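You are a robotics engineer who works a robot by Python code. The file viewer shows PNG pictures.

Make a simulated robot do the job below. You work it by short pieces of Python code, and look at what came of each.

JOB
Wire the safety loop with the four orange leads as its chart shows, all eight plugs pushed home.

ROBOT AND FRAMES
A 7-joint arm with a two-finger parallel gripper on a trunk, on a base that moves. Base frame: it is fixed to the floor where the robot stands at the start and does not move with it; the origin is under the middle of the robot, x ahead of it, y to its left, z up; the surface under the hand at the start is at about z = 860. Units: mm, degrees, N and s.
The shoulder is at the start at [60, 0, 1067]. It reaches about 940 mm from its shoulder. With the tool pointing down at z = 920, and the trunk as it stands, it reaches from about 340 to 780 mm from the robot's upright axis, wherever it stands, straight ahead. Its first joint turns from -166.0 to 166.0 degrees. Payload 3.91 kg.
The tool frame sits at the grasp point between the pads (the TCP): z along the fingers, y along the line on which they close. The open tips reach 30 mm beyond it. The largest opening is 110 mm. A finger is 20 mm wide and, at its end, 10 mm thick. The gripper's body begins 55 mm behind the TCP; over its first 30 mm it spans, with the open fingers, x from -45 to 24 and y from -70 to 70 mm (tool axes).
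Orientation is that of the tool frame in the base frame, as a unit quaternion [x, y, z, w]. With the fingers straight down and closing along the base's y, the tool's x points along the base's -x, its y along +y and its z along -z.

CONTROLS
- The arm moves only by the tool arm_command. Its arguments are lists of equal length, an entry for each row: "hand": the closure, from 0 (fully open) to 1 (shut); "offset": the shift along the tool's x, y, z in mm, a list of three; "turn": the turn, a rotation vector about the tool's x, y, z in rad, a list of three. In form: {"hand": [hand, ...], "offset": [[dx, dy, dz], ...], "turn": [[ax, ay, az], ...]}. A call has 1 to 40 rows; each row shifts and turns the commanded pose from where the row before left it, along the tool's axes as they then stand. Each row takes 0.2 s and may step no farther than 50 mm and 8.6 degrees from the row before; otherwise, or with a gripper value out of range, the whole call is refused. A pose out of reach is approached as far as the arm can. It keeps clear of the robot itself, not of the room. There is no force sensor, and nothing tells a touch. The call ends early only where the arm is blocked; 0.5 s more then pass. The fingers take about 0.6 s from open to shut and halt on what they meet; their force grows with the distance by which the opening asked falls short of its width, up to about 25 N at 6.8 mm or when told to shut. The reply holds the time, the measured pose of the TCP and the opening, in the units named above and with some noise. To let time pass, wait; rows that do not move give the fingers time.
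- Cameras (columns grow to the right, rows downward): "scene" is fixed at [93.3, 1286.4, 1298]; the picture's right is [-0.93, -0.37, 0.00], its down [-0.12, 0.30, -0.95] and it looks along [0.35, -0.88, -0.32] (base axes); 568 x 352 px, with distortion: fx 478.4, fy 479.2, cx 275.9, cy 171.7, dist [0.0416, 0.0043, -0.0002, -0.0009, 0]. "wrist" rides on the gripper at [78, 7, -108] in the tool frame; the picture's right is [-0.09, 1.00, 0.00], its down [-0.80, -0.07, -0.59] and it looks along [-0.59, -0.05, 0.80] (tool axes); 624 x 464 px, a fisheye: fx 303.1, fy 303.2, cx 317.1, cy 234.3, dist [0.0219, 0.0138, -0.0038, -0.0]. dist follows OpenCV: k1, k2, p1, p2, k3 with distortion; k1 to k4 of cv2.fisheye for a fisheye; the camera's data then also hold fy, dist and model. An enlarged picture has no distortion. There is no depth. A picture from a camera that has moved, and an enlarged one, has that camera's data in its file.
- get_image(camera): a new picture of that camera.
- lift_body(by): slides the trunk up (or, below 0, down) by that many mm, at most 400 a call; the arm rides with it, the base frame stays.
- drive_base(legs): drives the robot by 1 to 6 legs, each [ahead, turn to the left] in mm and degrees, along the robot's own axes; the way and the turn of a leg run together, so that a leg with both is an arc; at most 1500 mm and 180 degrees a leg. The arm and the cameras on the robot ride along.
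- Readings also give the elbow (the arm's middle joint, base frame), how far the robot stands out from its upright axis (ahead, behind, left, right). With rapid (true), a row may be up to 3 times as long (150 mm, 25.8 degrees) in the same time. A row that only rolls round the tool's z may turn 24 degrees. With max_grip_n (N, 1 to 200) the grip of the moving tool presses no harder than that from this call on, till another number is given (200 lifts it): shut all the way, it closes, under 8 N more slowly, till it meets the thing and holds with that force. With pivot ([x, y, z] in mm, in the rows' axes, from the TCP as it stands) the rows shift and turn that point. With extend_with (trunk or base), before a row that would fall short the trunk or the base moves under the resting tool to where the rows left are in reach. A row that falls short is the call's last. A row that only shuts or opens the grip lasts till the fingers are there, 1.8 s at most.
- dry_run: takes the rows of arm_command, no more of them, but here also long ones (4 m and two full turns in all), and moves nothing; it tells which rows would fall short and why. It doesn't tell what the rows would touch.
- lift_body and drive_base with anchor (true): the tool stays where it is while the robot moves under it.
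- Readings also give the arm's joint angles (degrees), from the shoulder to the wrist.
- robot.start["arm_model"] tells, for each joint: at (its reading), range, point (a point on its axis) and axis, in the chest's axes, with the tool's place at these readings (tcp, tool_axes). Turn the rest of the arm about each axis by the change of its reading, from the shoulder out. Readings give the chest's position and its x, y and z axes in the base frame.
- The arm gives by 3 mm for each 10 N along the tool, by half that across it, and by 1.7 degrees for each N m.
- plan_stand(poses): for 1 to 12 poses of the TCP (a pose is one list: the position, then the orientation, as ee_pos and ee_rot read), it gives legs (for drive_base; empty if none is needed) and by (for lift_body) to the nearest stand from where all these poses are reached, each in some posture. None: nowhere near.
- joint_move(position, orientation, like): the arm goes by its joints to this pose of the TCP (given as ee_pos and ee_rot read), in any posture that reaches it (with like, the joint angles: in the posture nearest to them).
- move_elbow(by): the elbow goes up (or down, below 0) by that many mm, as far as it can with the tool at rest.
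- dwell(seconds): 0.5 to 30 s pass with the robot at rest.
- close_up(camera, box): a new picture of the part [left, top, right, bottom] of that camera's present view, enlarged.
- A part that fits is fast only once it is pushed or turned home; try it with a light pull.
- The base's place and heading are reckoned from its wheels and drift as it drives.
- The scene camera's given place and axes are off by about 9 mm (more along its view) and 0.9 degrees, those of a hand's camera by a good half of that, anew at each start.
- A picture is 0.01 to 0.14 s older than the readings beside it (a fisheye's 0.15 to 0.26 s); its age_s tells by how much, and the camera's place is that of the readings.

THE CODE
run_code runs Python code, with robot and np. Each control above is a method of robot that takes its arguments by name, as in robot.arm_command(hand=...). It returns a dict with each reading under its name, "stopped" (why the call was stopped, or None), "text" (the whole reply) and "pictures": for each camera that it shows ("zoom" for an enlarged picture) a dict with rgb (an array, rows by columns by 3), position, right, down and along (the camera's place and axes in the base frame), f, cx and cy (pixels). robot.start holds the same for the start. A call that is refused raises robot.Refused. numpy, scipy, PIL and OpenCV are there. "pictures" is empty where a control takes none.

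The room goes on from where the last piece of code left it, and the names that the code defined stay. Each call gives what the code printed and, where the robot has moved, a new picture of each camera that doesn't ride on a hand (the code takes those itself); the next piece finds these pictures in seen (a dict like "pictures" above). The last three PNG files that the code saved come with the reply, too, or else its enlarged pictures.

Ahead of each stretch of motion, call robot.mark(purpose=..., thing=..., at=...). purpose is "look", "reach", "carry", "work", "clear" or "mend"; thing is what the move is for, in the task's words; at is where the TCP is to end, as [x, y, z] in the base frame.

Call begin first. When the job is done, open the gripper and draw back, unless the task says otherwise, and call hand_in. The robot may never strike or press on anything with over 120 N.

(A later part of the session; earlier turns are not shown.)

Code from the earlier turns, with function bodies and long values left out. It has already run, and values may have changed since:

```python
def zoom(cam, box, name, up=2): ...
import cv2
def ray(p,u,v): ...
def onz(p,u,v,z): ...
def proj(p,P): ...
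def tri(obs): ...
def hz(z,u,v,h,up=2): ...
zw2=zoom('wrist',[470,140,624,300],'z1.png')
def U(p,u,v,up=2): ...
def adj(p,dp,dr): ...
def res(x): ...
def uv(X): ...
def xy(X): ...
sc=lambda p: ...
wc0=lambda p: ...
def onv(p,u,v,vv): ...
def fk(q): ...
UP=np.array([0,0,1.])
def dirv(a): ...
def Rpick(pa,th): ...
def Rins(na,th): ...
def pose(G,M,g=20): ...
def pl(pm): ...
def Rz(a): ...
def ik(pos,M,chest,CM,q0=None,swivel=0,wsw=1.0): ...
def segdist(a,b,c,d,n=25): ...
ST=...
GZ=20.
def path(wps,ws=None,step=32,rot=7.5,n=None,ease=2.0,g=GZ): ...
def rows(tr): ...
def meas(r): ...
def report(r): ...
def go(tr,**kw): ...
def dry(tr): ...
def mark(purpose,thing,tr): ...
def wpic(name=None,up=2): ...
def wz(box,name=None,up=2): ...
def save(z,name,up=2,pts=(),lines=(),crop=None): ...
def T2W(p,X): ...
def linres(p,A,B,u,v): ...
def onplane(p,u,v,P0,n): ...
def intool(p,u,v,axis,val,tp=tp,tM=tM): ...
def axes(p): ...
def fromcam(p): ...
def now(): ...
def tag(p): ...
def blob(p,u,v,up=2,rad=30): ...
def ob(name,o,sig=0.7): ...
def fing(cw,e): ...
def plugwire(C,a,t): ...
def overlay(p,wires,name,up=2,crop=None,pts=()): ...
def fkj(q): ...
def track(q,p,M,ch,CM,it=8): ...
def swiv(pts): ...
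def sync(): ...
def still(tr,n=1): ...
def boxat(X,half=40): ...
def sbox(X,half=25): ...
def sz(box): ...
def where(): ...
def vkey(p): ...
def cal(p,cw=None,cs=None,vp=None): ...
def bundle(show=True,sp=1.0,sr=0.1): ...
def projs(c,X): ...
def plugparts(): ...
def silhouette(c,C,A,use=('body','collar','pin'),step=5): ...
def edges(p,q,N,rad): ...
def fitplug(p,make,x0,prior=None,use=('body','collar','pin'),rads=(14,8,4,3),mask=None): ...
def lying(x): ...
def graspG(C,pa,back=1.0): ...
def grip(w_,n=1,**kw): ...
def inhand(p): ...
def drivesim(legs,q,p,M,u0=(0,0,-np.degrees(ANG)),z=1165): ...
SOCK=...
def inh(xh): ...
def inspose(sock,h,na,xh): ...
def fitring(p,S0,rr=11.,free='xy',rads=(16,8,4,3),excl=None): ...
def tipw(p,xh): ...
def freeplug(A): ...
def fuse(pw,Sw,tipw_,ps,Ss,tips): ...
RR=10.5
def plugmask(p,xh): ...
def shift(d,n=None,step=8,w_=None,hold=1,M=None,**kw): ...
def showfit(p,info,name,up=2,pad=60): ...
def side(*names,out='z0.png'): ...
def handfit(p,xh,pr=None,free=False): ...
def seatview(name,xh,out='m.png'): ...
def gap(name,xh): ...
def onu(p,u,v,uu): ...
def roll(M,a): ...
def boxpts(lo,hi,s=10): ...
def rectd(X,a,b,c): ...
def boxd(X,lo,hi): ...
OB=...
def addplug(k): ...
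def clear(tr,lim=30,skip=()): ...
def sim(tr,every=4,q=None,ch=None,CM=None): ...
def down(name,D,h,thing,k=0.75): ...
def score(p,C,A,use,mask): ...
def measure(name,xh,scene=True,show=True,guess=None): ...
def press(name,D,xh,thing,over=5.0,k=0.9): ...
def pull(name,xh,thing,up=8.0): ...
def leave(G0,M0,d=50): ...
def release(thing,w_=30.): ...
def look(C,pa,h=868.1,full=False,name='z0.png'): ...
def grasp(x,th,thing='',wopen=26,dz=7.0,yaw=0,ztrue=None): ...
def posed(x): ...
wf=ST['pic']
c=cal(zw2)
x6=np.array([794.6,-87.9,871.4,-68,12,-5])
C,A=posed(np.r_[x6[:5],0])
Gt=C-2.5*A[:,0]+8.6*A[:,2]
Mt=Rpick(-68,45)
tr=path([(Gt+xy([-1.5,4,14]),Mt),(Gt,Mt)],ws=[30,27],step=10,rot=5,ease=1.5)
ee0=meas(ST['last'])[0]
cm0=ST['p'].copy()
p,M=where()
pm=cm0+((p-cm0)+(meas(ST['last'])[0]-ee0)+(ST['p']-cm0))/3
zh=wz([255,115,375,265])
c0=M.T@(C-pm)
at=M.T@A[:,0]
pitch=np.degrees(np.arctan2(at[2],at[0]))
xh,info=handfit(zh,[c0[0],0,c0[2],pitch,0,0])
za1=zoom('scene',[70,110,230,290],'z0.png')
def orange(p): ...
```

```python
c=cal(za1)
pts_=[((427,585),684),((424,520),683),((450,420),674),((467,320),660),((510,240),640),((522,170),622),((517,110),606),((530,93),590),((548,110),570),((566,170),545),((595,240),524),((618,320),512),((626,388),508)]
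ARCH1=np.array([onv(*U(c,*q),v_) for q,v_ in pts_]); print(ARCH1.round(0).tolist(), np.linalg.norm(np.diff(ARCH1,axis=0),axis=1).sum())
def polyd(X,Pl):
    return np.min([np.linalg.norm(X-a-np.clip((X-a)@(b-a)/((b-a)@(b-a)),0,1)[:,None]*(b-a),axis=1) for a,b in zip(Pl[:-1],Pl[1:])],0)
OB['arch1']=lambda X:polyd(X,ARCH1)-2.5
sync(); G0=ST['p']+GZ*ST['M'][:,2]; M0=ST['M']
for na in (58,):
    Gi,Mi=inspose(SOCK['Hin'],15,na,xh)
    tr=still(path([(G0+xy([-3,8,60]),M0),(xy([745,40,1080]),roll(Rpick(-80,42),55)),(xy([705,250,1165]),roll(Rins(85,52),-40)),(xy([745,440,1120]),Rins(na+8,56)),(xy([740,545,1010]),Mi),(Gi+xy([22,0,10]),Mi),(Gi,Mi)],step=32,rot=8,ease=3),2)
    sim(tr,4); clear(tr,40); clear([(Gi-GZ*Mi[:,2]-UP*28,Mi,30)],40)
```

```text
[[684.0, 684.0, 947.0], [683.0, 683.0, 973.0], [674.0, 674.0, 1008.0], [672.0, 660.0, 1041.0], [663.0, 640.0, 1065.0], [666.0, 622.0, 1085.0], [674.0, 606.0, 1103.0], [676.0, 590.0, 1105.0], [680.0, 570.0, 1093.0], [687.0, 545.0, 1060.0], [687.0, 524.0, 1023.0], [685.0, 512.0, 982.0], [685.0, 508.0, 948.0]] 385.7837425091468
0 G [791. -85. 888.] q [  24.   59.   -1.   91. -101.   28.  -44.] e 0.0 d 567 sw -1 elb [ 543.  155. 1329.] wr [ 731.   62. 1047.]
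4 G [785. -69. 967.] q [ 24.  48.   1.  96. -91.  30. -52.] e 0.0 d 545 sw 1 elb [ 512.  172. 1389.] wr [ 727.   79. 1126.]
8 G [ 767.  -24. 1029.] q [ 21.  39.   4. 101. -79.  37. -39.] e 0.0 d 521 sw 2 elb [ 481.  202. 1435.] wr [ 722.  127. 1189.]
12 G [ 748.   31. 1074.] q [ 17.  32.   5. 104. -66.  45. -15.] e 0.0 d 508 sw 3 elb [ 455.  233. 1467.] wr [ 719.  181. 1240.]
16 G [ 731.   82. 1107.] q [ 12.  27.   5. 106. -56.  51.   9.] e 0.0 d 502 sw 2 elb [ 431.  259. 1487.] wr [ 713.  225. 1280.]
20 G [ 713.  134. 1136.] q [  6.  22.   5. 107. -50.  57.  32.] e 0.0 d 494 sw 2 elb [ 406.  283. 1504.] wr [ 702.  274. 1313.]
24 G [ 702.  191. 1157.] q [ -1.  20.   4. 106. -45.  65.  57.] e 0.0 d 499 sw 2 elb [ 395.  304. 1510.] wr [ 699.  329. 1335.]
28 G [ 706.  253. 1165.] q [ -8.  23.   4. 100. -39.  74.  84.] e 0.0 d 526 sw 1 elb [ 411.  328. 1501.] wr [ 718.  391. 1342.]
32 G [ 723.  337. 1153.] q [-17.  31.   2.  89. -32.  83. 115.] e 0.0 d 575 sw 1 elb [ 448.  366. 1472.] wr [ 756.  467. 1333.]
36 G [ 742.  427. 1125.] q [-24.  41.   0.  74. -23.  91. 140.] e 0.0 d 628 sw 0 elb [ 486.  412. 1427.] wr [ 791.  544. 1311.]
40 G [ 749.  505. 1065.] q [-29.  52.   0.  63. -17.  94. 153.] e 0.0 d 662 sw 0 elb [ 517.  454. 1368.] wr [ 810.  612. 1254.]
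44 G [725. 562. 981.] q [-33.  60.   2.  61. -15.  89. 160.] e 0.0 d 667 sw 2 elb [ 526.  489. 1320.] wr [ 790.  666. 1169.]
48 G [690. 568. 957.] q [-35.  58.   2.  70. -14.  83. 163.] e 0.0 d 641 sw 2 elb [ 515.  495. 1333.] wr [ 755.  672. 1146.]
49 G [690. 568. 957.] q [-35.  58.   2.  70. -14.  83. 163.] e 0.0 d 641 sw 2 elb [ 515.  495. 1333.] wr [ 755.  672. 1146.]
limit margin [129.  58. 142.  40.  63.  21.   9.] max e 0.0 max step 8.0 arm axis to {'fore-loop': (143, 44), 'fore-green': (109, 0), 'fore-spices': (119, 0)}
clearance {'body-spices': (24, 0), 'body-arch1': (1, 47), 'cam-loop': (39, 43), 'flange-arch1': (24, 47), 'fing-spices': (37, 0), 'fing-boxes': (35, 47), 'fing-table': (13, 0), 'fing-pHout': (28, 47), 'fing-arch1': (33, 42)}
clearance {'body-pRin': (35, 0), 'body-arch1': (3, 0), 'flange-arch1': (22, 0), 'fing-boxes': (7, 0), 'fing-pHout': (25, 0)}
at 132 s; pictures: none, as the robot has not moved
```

```python
na=58; Gi,Mi=inspose(SOCK['Hin'],15,na,xh)
tr=path([(G0+xy([-3,8,60]),M0),(xy([745,40,1080]),roll(Rpick(-80,42),55)),(xy([705,250,1165]),roll(Rins(85,52),-40)),(xy([745,440,1120]),Rins(na+8,56))],step=34,rot=8.2,ease=2.5)
print(len(tr)); dry(tr); mark('carry','second orange lead, second plug to HATCH IN',tr); r=go(tr); where()
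z=zoom('scene',[40,40,290,290],'z0.png')
```

```text
39
39 rows: every row is in reach
t 140.4 stop None G(uv) [ 747.7  439.3 1119. ] err(uv) [ 2.7 -0.7 -1. ] rot err [0.19, 0.04, 0.22] w 15.1 q [-25.1, 42.7, -0.6, 71.6, -21.6, 91.8, 141.9] chest [ 172.2  303.3 1163. ] elbow [ 491.1  419.7 1417. ]
cam-G [747.3, 439.74, 1120.76] err [2.24, -0.28, 0.79] rot err [0.14, -0.06, 0.22]
at 140 s; pictures: scene, z0.png
```

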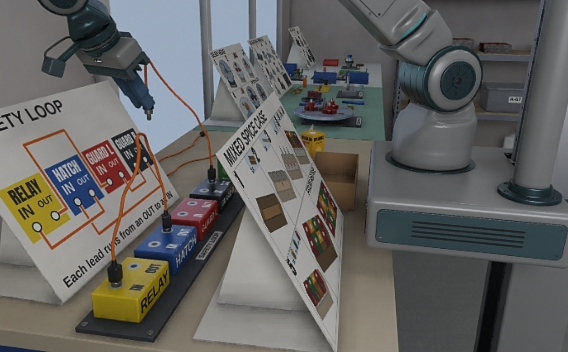

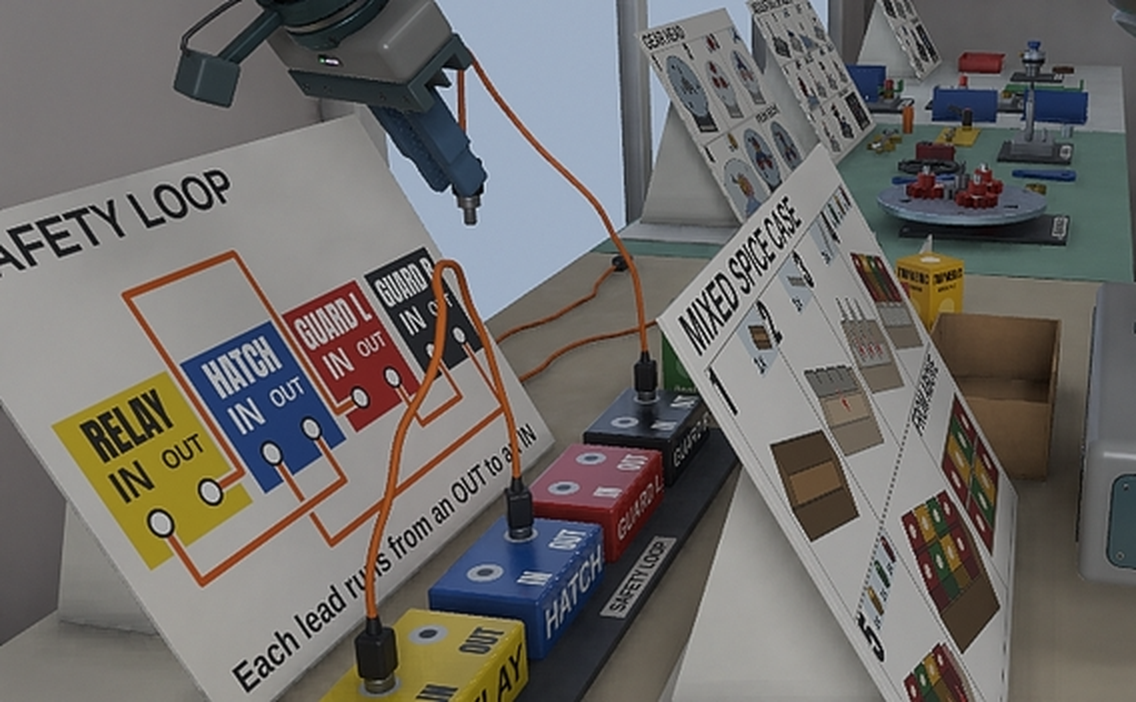

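```python
sync()
tr=still(path([(xy([742,540,1015]),Mi),(Gi+xy([22,0,10]),Mi),(Gi,Mi)],step=22,rot=6,ease=3),2)
sim(tr,0); clear(tr,30); mark('carry','second orange lead, second plug to HATCH IN',tr); r=go(tr); where()
z=zoom('scene',[40,90,260,290],'z1.png')
D,xh,A=measure('Hin',xh,guess=np.zeros(3))
```

```text
limit margin [129.  58. 145.  58. 143.  22.   9.] max e 0.0 max step 3.0 arm axis to {'fore-loop': (142, 9)}
clearance {'body-arch1': (1, 13), 'flange-arch1': (24, 13), 'fing-pHout': (28, 13)}
t 143.6 stop None G(uv) [689.8 566.8 957.6] err(uv) [ 0.1 -0.8  0.4] rot err [-0.18, -0.06, -0.39] w 15.1 q [-35.0, 57.9, 1.9, 70.3, -13.6, 83.3, 163.4] chest [ 170.8  303.4 1163.1] elbow [ 513.4  495.8 1332.7]
cam-G [687.21, 566.41, 957.87] err [-2.46, -1.2, 0.76] rot err [-0.19, 0.0, -0.42]
hand [-5.67, 0.39, 27.51, 56.98, 0.44, 0.0] axis [-0.4, 0.0] D wrist [-2.07, -1.84, 15.8] by size [-2.51, -2.45, 15.16] rms 0.57 0.26
fused [-3.49, -3.79, 13.9] t0 -3.2 t -1.8 res 1.5 rms 0.21
at 144 s; pictures: scene, z1.png, m.png
```

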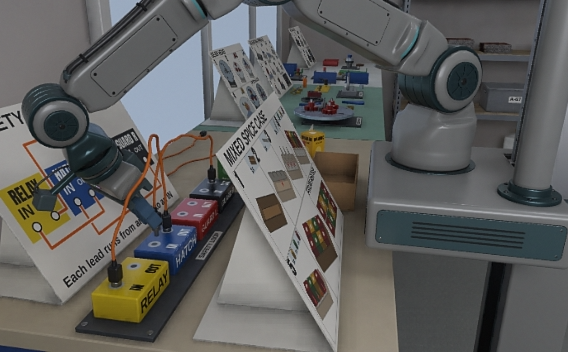

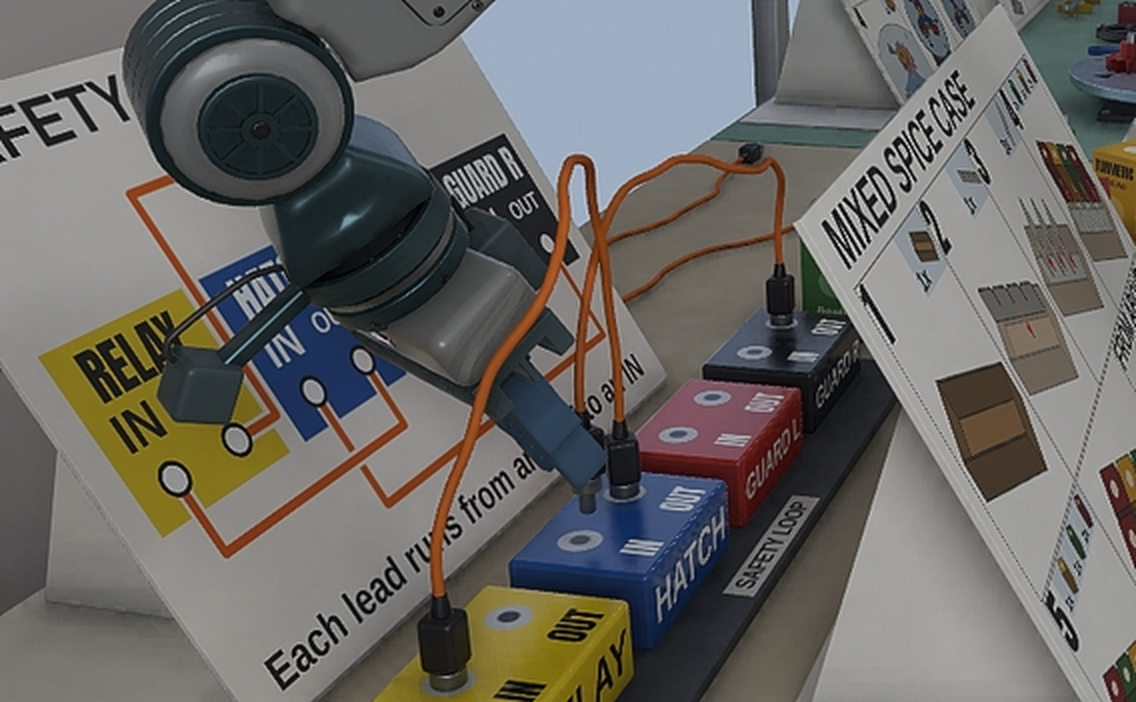

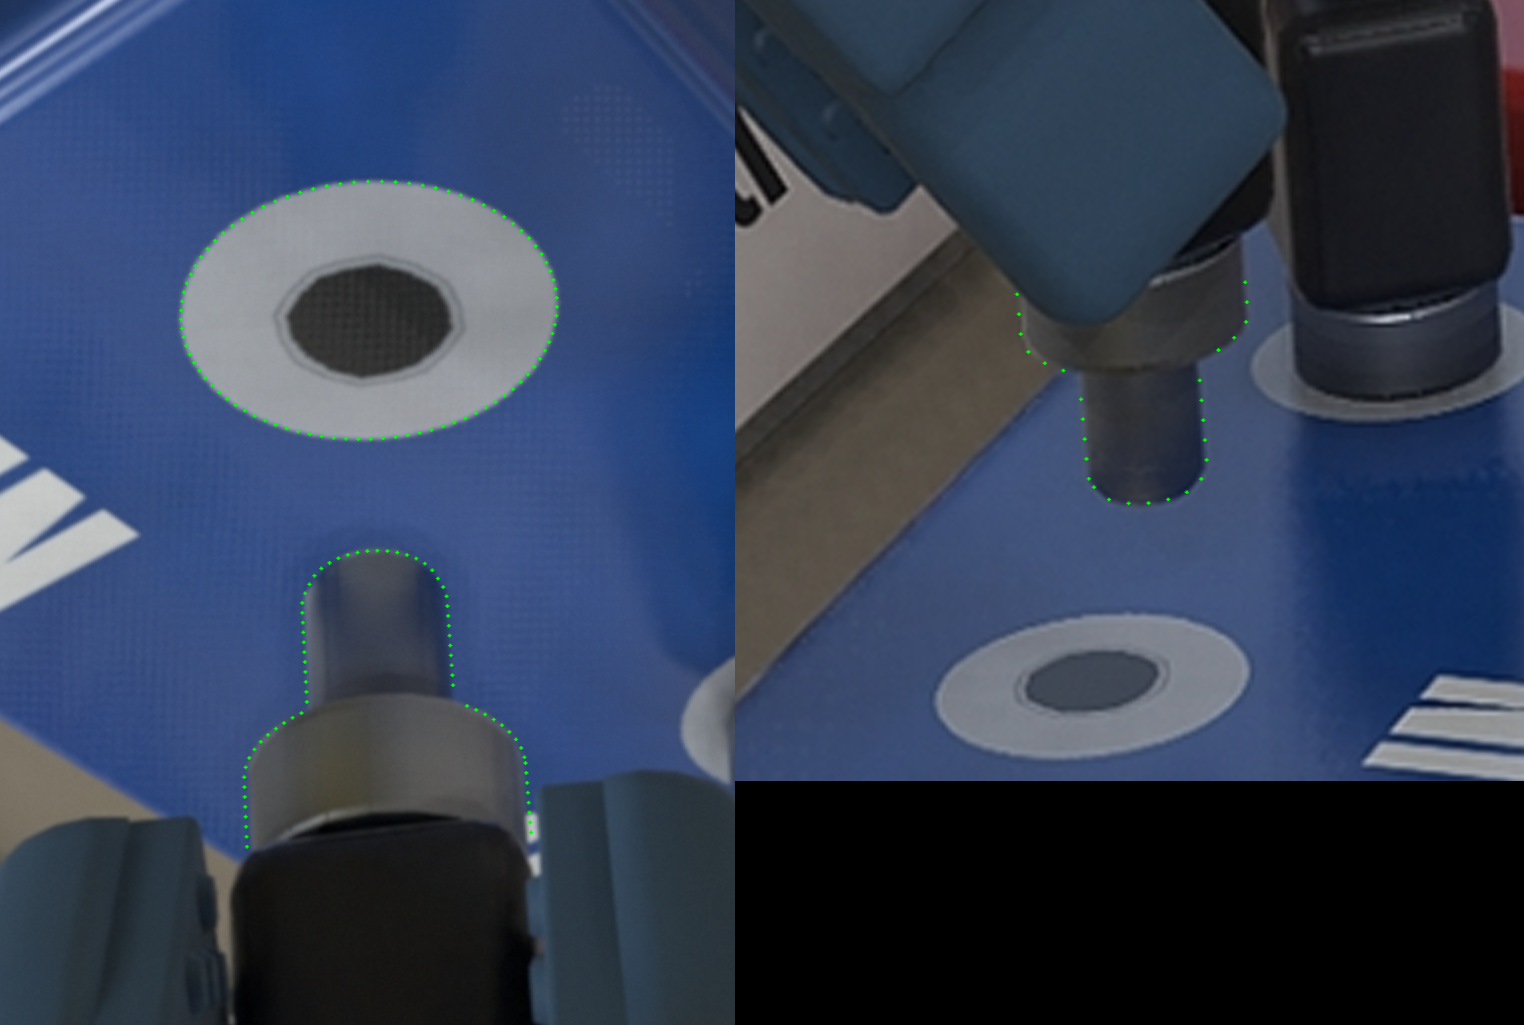

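```python
down('Hin',D,2.5,'second orange lead, second plug to HATCH IN',k=.88)
D,xh,A=measure('Hin',xh)
```

```text
t 144.9 stop None G(uv) [692.4 570.3 946.8] err(uv) [2.1 0.5 0.3] rot err [-0.09, -0.11, 0.05] w 15.1 q [-35.1, 59.7, 1.7, 68.6, -13.5, 83.2, 163.4] chest [ 170.8  303.4 1163.1] elbow [ 518.7  498.9 1321.3]
cam-G [693.33, 570.09, 946.25] err [3.03, 0.35, -0.22] rot err [-0.02, -0.05, -0.05]
hand [-5.68, 0.4, 27.49, 56.98, 0.4, 0.0] axis [-0.3, 0.0] D wrist [1.08, 0.35, 4.2] by size [1.23, 0.54, 4.39] rms 0.98 0.01
fused [0.17, -0.87, 3.06] t0 -2.2 t -1.1 res 1.0 rms 0.26
at 145 s; pictures: scene, m.png
```

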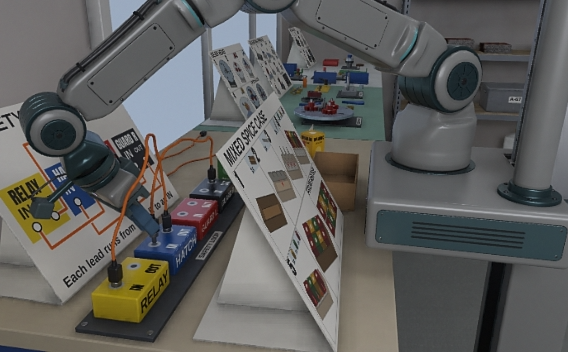

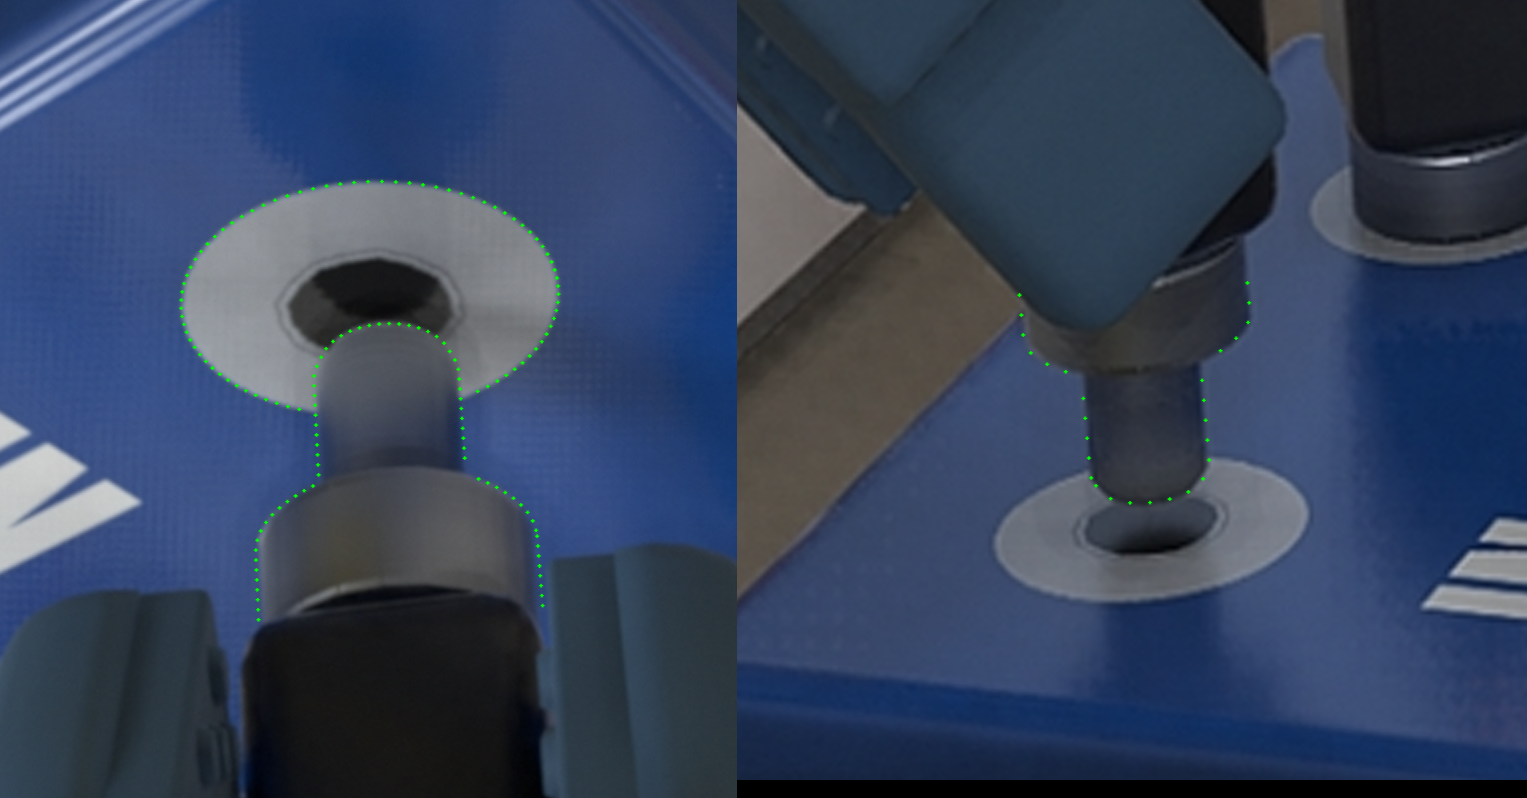

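```python
p,ps=press('Hin',D,xh,'second orange lead, second plug into HATCH IN',k=.8)
```

```text
t 146.8 stop None G(uv) [693.1 571.5 931.3] err(uv) [-0.   0.8  4.9] rot err [-0.27, 0.13, 0.15] w 15.1 q [-35.4, 61.7, 1.5, 67.5, -13.4, 82.7, 163.6] chest [ 170.9  302.5 1162.5] elbow [ 524.9  504.6 1309.4]
cam-G [692.03, 571.01, 931.55] err [-1.06, 0.29, 5.07] rot err [-0.25, 0.3, -0.09]
at 147 s; pictures: scene, m.png
```

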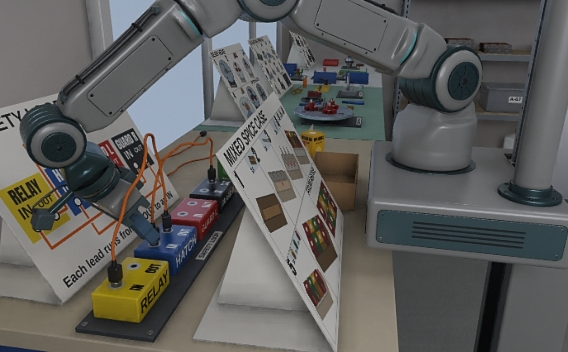

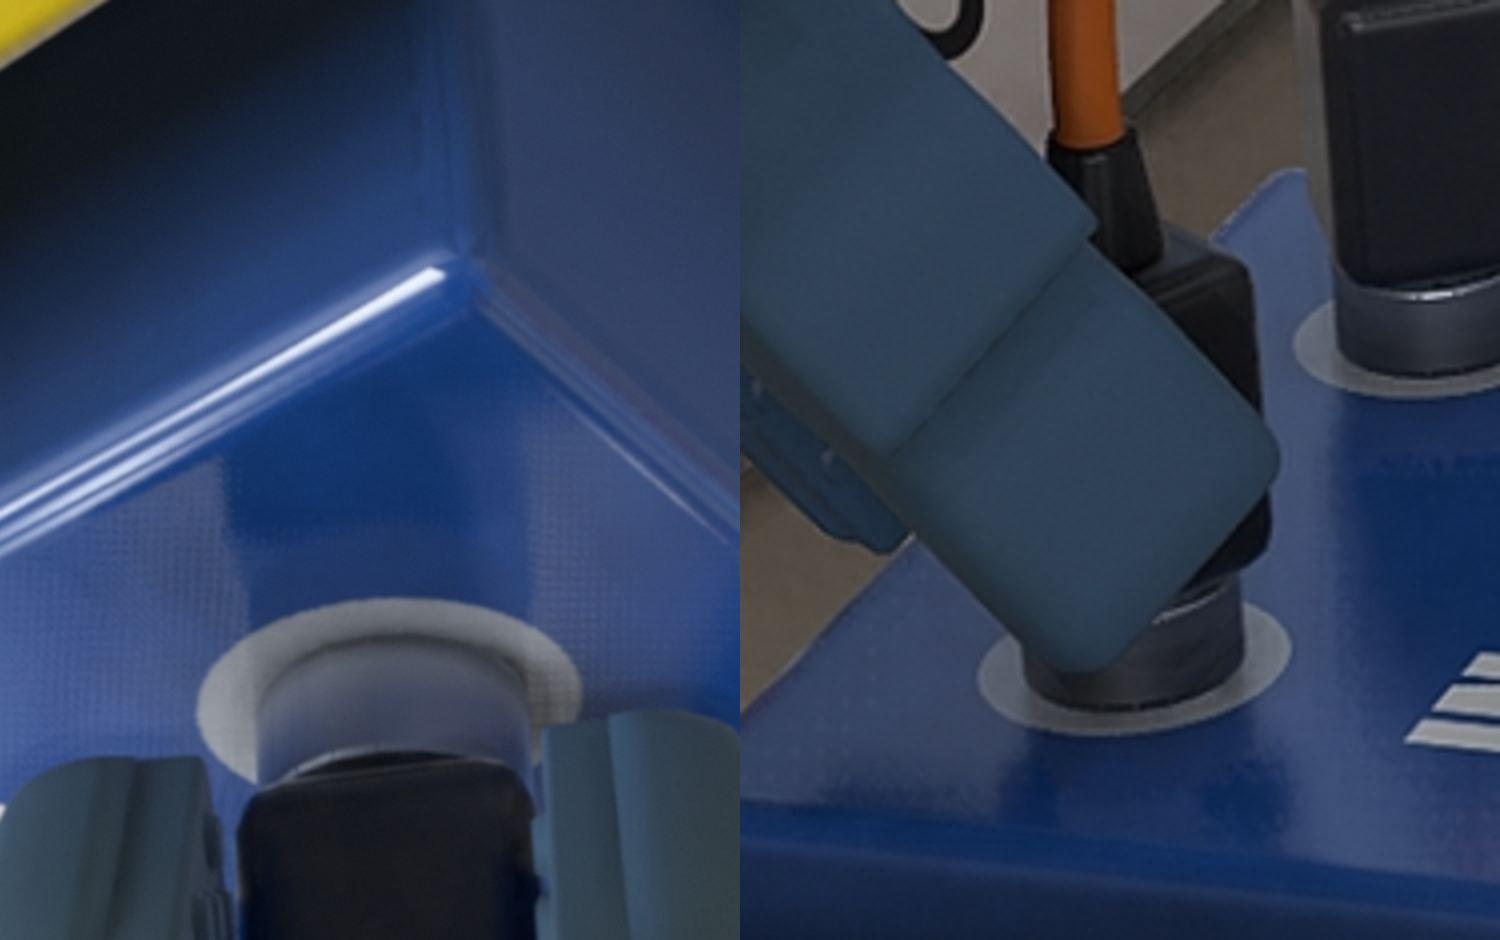

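```python
p,ps=pull('Hin',xh,'second orange lead, light pull on the plug in HATCH IN',8.0)
za2=zoom('scene',[70,100,250,280],'z1.png'); addplug('Hin')
wf2=wpic('z2.png',2); wf2['tp'],wf2['tM']=fromcam(wf2)
```

```text
t 147.9 stop None G(uv) [693.  571.2 931.6] err(uv) [-0.2  0.3 -2.7] rot err [0.31, -0.02, 0.13] w 15.1 q [-35.2, 60.8, 1.5, 68.7, -13.2, 81.6, 163.5] chest [ 171.8  303.3 1162.5] elbow [ 519.9  499.  1314.6]
cam-G [691.92, 569.95, 931.48] err [-1.29, -0.92, -2.88] rot err [0.32, -0.05, 0.08]
at 148 s; pictures: scene, m.png, z1.png, z2.png
```

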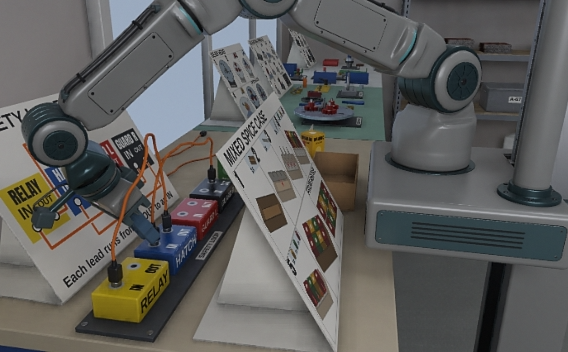

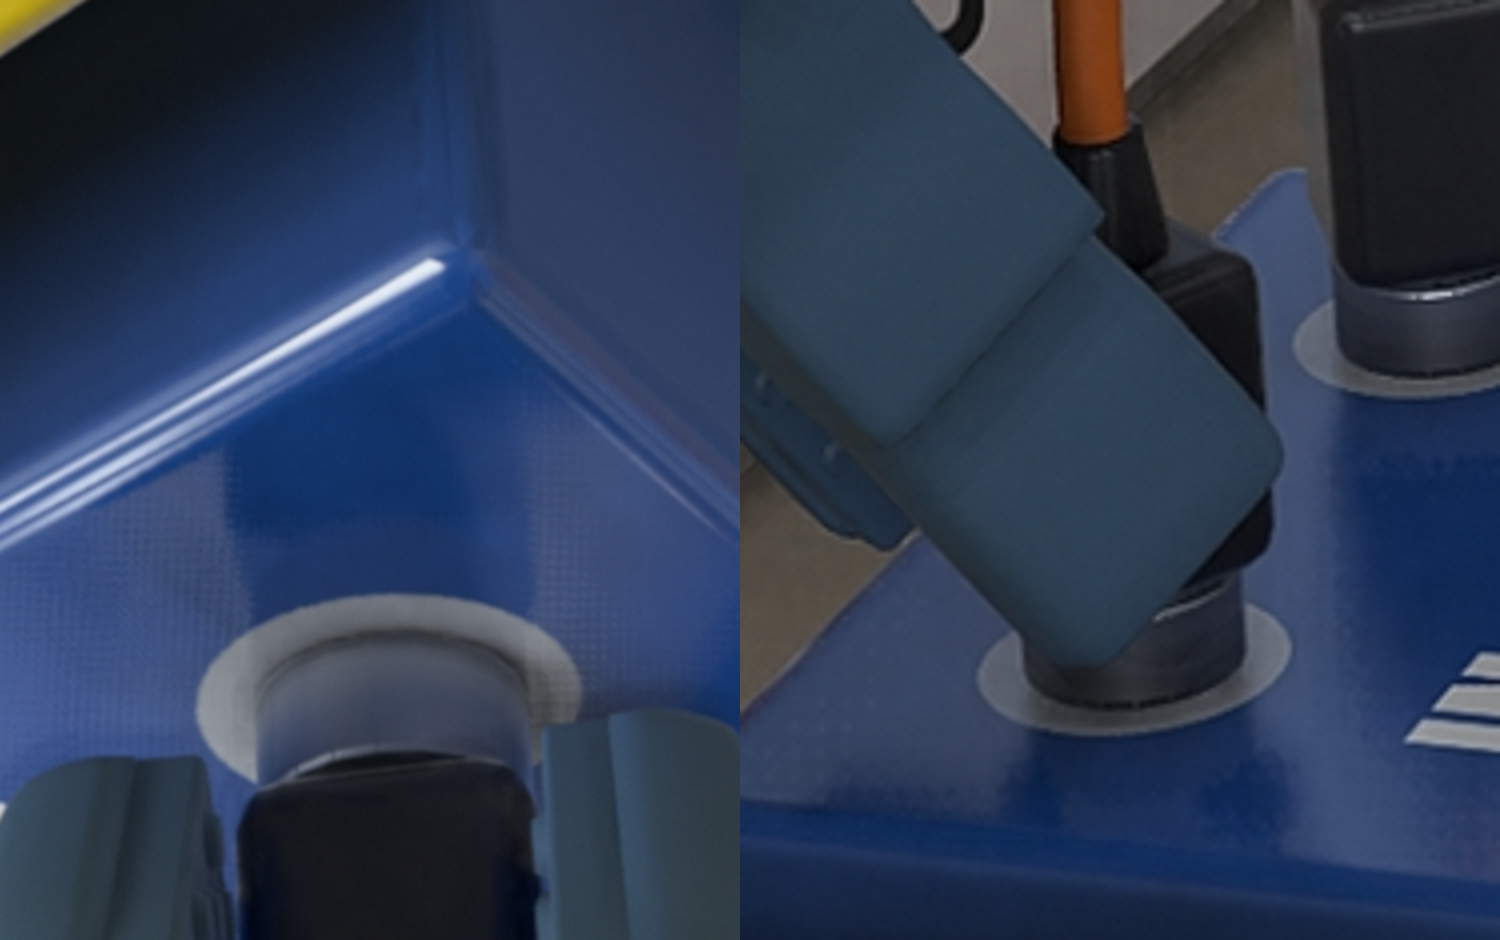

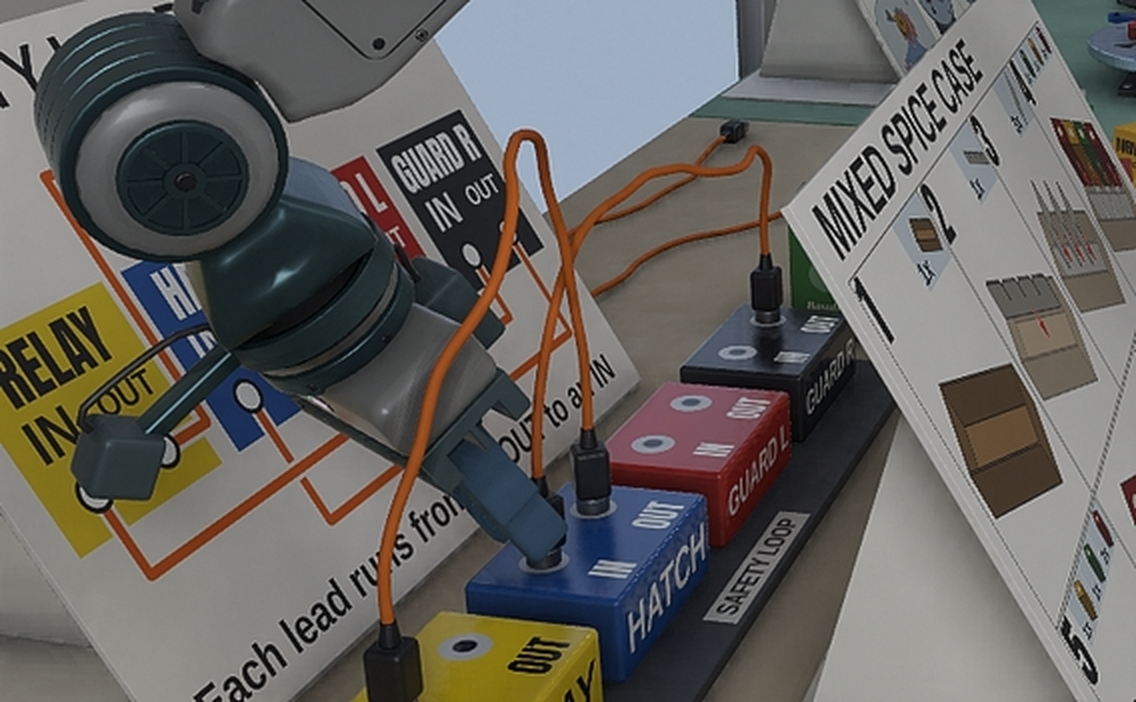

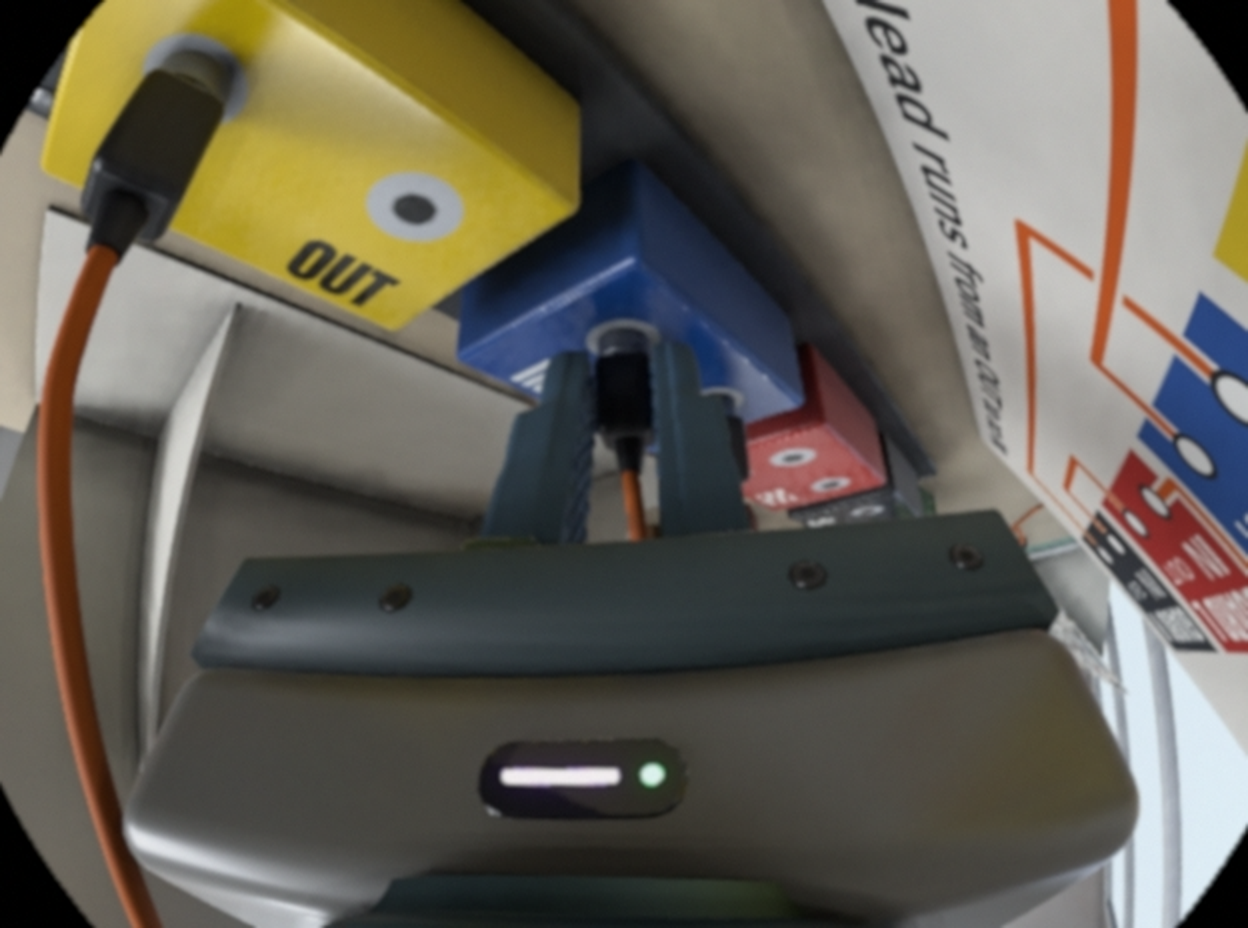

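```python
c=cal(za2)
ARCH2=np.array([onv(*U(c,*q),v_) for q,v_ in [((537,478),560),((542,380),553),((570,260),525),((610,205),485),((660,172),430),((720,172),355),((755,150),290),((767,190),264),((765,255),260)]])
print(ARCH2.round(0).tolist(), np.linalg.norm(np.diff(ARCH2,axis=0),axis=1).sum())
OB['arch2']=lambda X:polyd(X,ARCH2)-2.5
sync(); G0=ST['p']+GZ*ST['M'][:,2]; M0=ST['M']
CB=xy([849,174,868.1]); paB=87; Gt=graspG(CB,paB)
tr=still(path([(G0+38*dirv(58)+UP*28,M0),(xy([762,570,1040]),Rins(62,62)),(xy([782,370,1060]),Rpick(78,5)),(xy([830,200,985]),Rpick(paB,42)),(Gt+xy([0,-10,27]),Rpick(paB,52))],step=36,rot=8,ease=2.5),2)
tr=[(p_,M_,30.) for p_,M_,_ in tr]
sim(tr,4); clear(tr[2:],35); dry(tr)
```

```text
[[685.0, 560.0, 947.0], [682.0, 553.0, 989.0], [679.0, 525.0, 1032.0], [677.0, 485.0, 1045.0], [676.0, 430.0, 1045.0], [674.0, 355.0, 1024.0], [678.0, 290.0, 1017.0], [681.0, 264.0, 987.0], [685.0, 260.0, 947.0]] 415.2084504698847
0 G [696. 579. 936.] q [-36.  62.   2.  66. -13.  83. 164.] e 0.0 d 652 sw 1 elb [ 520.  504. 1310.] wr [ 761.  682. 1125.]
4 G [ 756.  576. 1034.] q [-33.  59.   2.  52. -15.  95. 154.] e 0.0 d 689 sw 2 elb [ 525.  486. 1323.] wr [ 809.  673. 1230.]
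8 G [ 776.  462. 1057.] q [-17.  41.   6.  81. -14.  67. 136.] e 0.0 d 605 sw 4 elb [ 496.  383. 1426.] wr [ 791.  504. 1277.]
12 G [ 793.  319. 1052.] q [17. 37. 20. 92.  5. 52. 93.] e 0.0 d 564 sw 12 elb [ 480.  234. 1445.] wr [ 784.  258. 1269.]
16 G [829. 203. 988.] q [38. 60. 29. 71. 15. 67. 65.] e 0.0 d 639 sw 25 elb [ 514.  101. 1324.] wr [ 821.   55. 1158.]
20 G [849. 163. 902.] q [38. 80. 30. 49. 17. 78. 59.] e 0.0 d 696 sw 30 elb [ 538.   77. 1198.] wr [ 840.  -14. 1041.]
22 G [849. 163. 902.] q [38. 80. 30. 49. 17. 78. 59.] e 0.0 d 696 sw 30 elb [ 538.   77. 1198.] wr [ 840.  -14. 1041.]
limit margin [125.  38. 117.  47. 147.  20.   8.] max e 0.0 max step 12.0 arm axis to {'fore-loop': (146, 1), 'fore-spice': (144, 1)}
clearance {'body-arch1': (12, 0), 'fing-loop': (16, 12), 'fing-table': (28, 18), 'fing-pHin': (33, 0)}
23 rows: every row is in reach
at 148 s; pictures: scene
```

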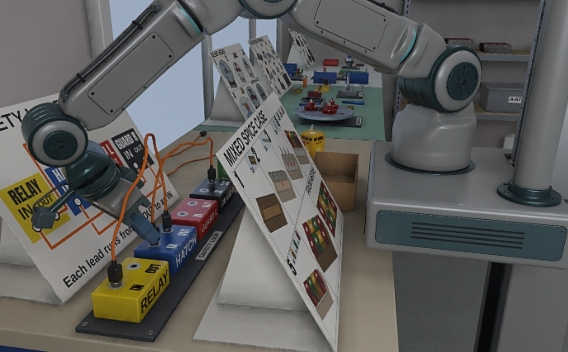

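```python
tr=still(path([(G0+38*dirv(58)+UP*28,M0),(xy([758,565,1040]),Rins(62,62)),(xy([772,370,1060]),Rpick(78,5)),(xy([808,205,1000]),Rpick(paB,40)),(Gt+xy([0,-10,27]),Rpick(paB,52))],step=34,rot=7.5,ease=2.5),2)
tr=[(p_,M_,30.) for p_,M_,_ in tr]
sim(tr,0); clear(tr[2:],35)
release('second orange lead, plug in HATCH IN',30.)
mark('reach','third orange lead, first plug',tr); r=go(tr); where()
def zoff(names=('GRin',)):
    out=[]
    for k in names:
        zg=wz(boxat(SOCK[k],45)); xz,i_=fitring(zg,SOCK[k],rr=RR,free='xyz',rads=(24,12,6,3)); out.append(xz[2]-907.8); print(k,uv(xz[:3]-SOCK[k]),i_['rms'])
    return float(np.mean(out))
dz=zoff()
x,zb=look(CB,paB,h=868.1+dz)
z=zoom('scene',[70,90,290,300],'z1.png')
```

```text
limit margin [124.  38. 117.  47. 146.  21.   8.] max e 0.0 max step 12.0 arm axis to {'fore-loop': (145, 1), 'fore-spice': (144, 1)}
clearance {'body-arch1': (10, 0), 'fing-loop': (32, 13), 'fing-table': (28, 19), 'fing-pHin': (31, 0)}
t 148.6 stop None G(uv) [693.6 570.9 933.8] err(uv) [1.6 1.1 2.2] rot err [-0.4, -0.06, -0.13] w 30.3 q [-35.4, 60.9, 1.3, 68.3, -13.3, 82.3, 163.7] chest [ 171.5  303.1 1162.8] elbow [ 519.2  502.5 1315.6]
t 153.4 stop None G(uv) [848.9 163.3 906.7] err(uv) [0.  0.4 4.4] rot err [-0.21, 0.01, 0.31] w 30.3 q [37.9, 79.3, 29.5, 48.6, 17.5, 78.6, 59.1] chest [ 171.4  303.3 1164.3] elbow [ 537.8   80.8 1203.4]
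cam-G [848.35, 161.66, 905.49] err [-0.48, -1.29, 3.17] rot err [-0.26, 0.17, 0.28]
GRin [ 1.3  1.5 -1.2] 0.022580385577471447
plug [850.8 174.6 866.9  88.7] 0.5756586705790414
at 153 s; pictures: scene, z0.png, z1.png
```

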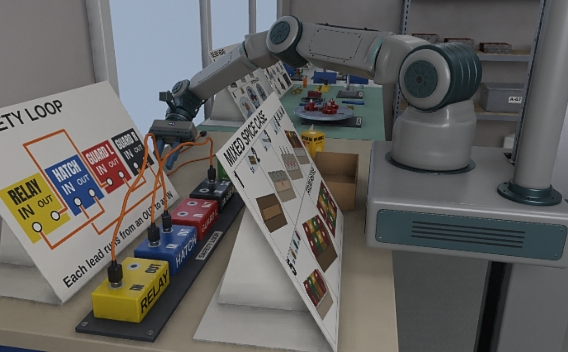

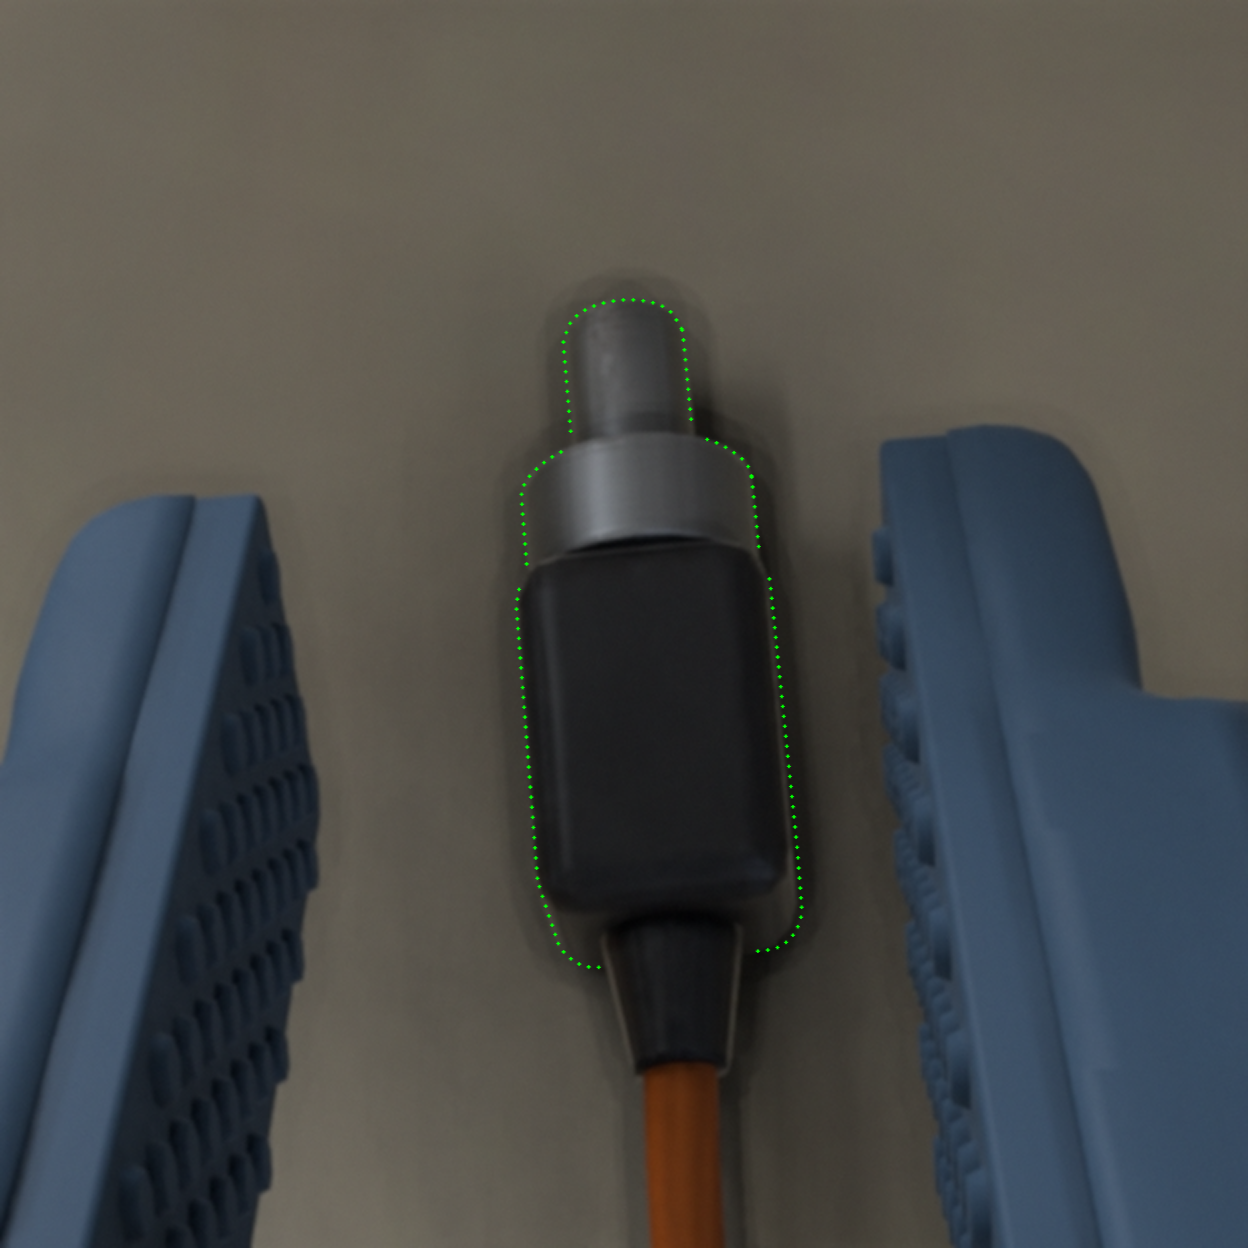

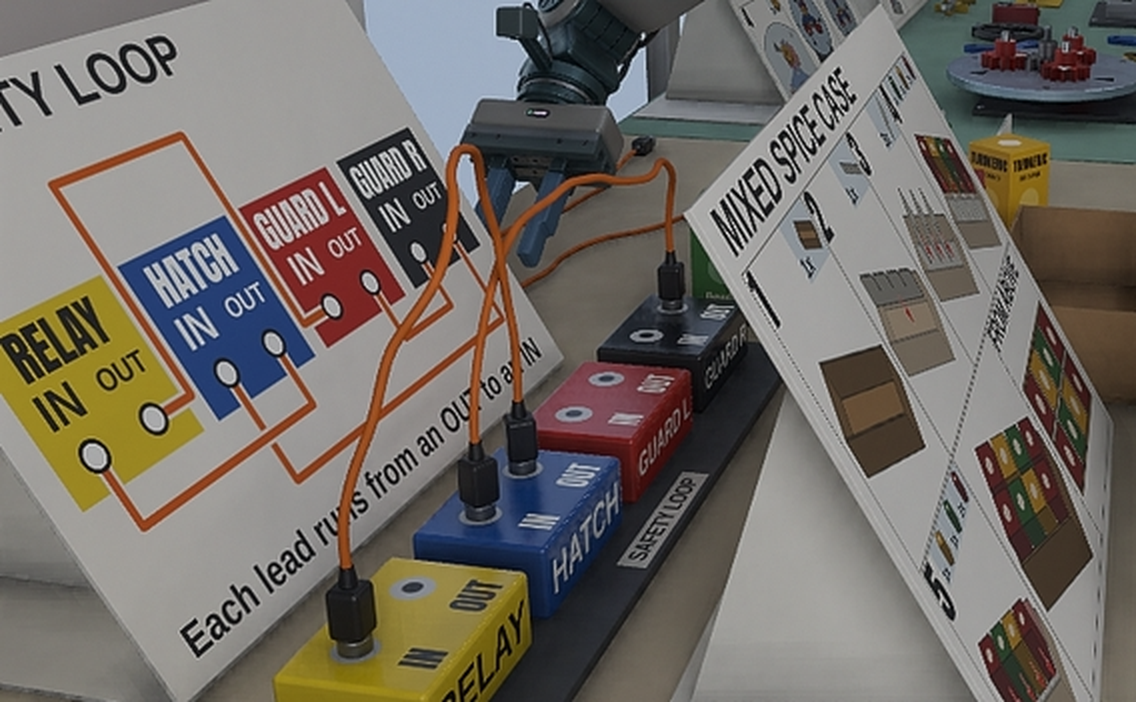

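```python
x[3]=88
xh=grasp(x,54,'third orange lead, first plug',wopen=26,dz=6.6)
xh[1]=0.05; xh[4]=0
for na in (42,48,54,60):
    Gi,Mi=inspose(SOCK['GRin'],-14,na,xh); print(na,end=' '); clear([(Gi-GZ*Mi[:,2],Mi,30)],35)
```

```text
t 155.7 stop None G(uv) [852.7 174.7 874.2] err(uv) [1.9 1.7 0.8] rot err [-0.24, 0.14, 0.01] w 15.0 q [36.3, 84.6, 29.7, 43.9, 18.0, 79.6, 57.8] chest [ 171.5  303.3 1164.3] elbow [ 547.5   85.4 1166.5]
cam-G [851.49, 173.88, 872.12] err [0.72, 0.87, -1.27] rot err [-0.23, 0.17, -0.06]
expected [-4.08, -0.66, 24.52] in hand [-4.59, 0.28, 23.84, 53.46, 1.49, 0.0] 0.34069764969997796
42 clearance {'body-arch2': (8, 0), 'cam-loop': (0, 0), 'fing-boxes': (3, 0), 'fing-pGRout': (17, 0)}
48 clearance {'body-arch2': (1, 0), 'cam-loop': (10, 0), 'flange-arch2': (31, 0), 'fing-boxes': (3, 0), 'fing-pGRout': (18, 0), 'fing-arch2': (35, 0)}
54 clearance {'body-arch2': (1, 0), 'cam-loop': (21, 0), 'flange-arch2': (22, 0), 'fing-boxes': (3, 0), 'fing-pGRout': (20, 0), 'fing-arch2': (33, 0)}
60 clearance {'body-arch2': (0, 0), 'cam-loop': (34, 0), 'flange-arch2': (14, 0), 'fing-boxes': (3, 0), 'fing-pGRout': (22, 0), 'fing-arch2': (31, 0)}
at 156 s; pictures: scene, g.png
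```

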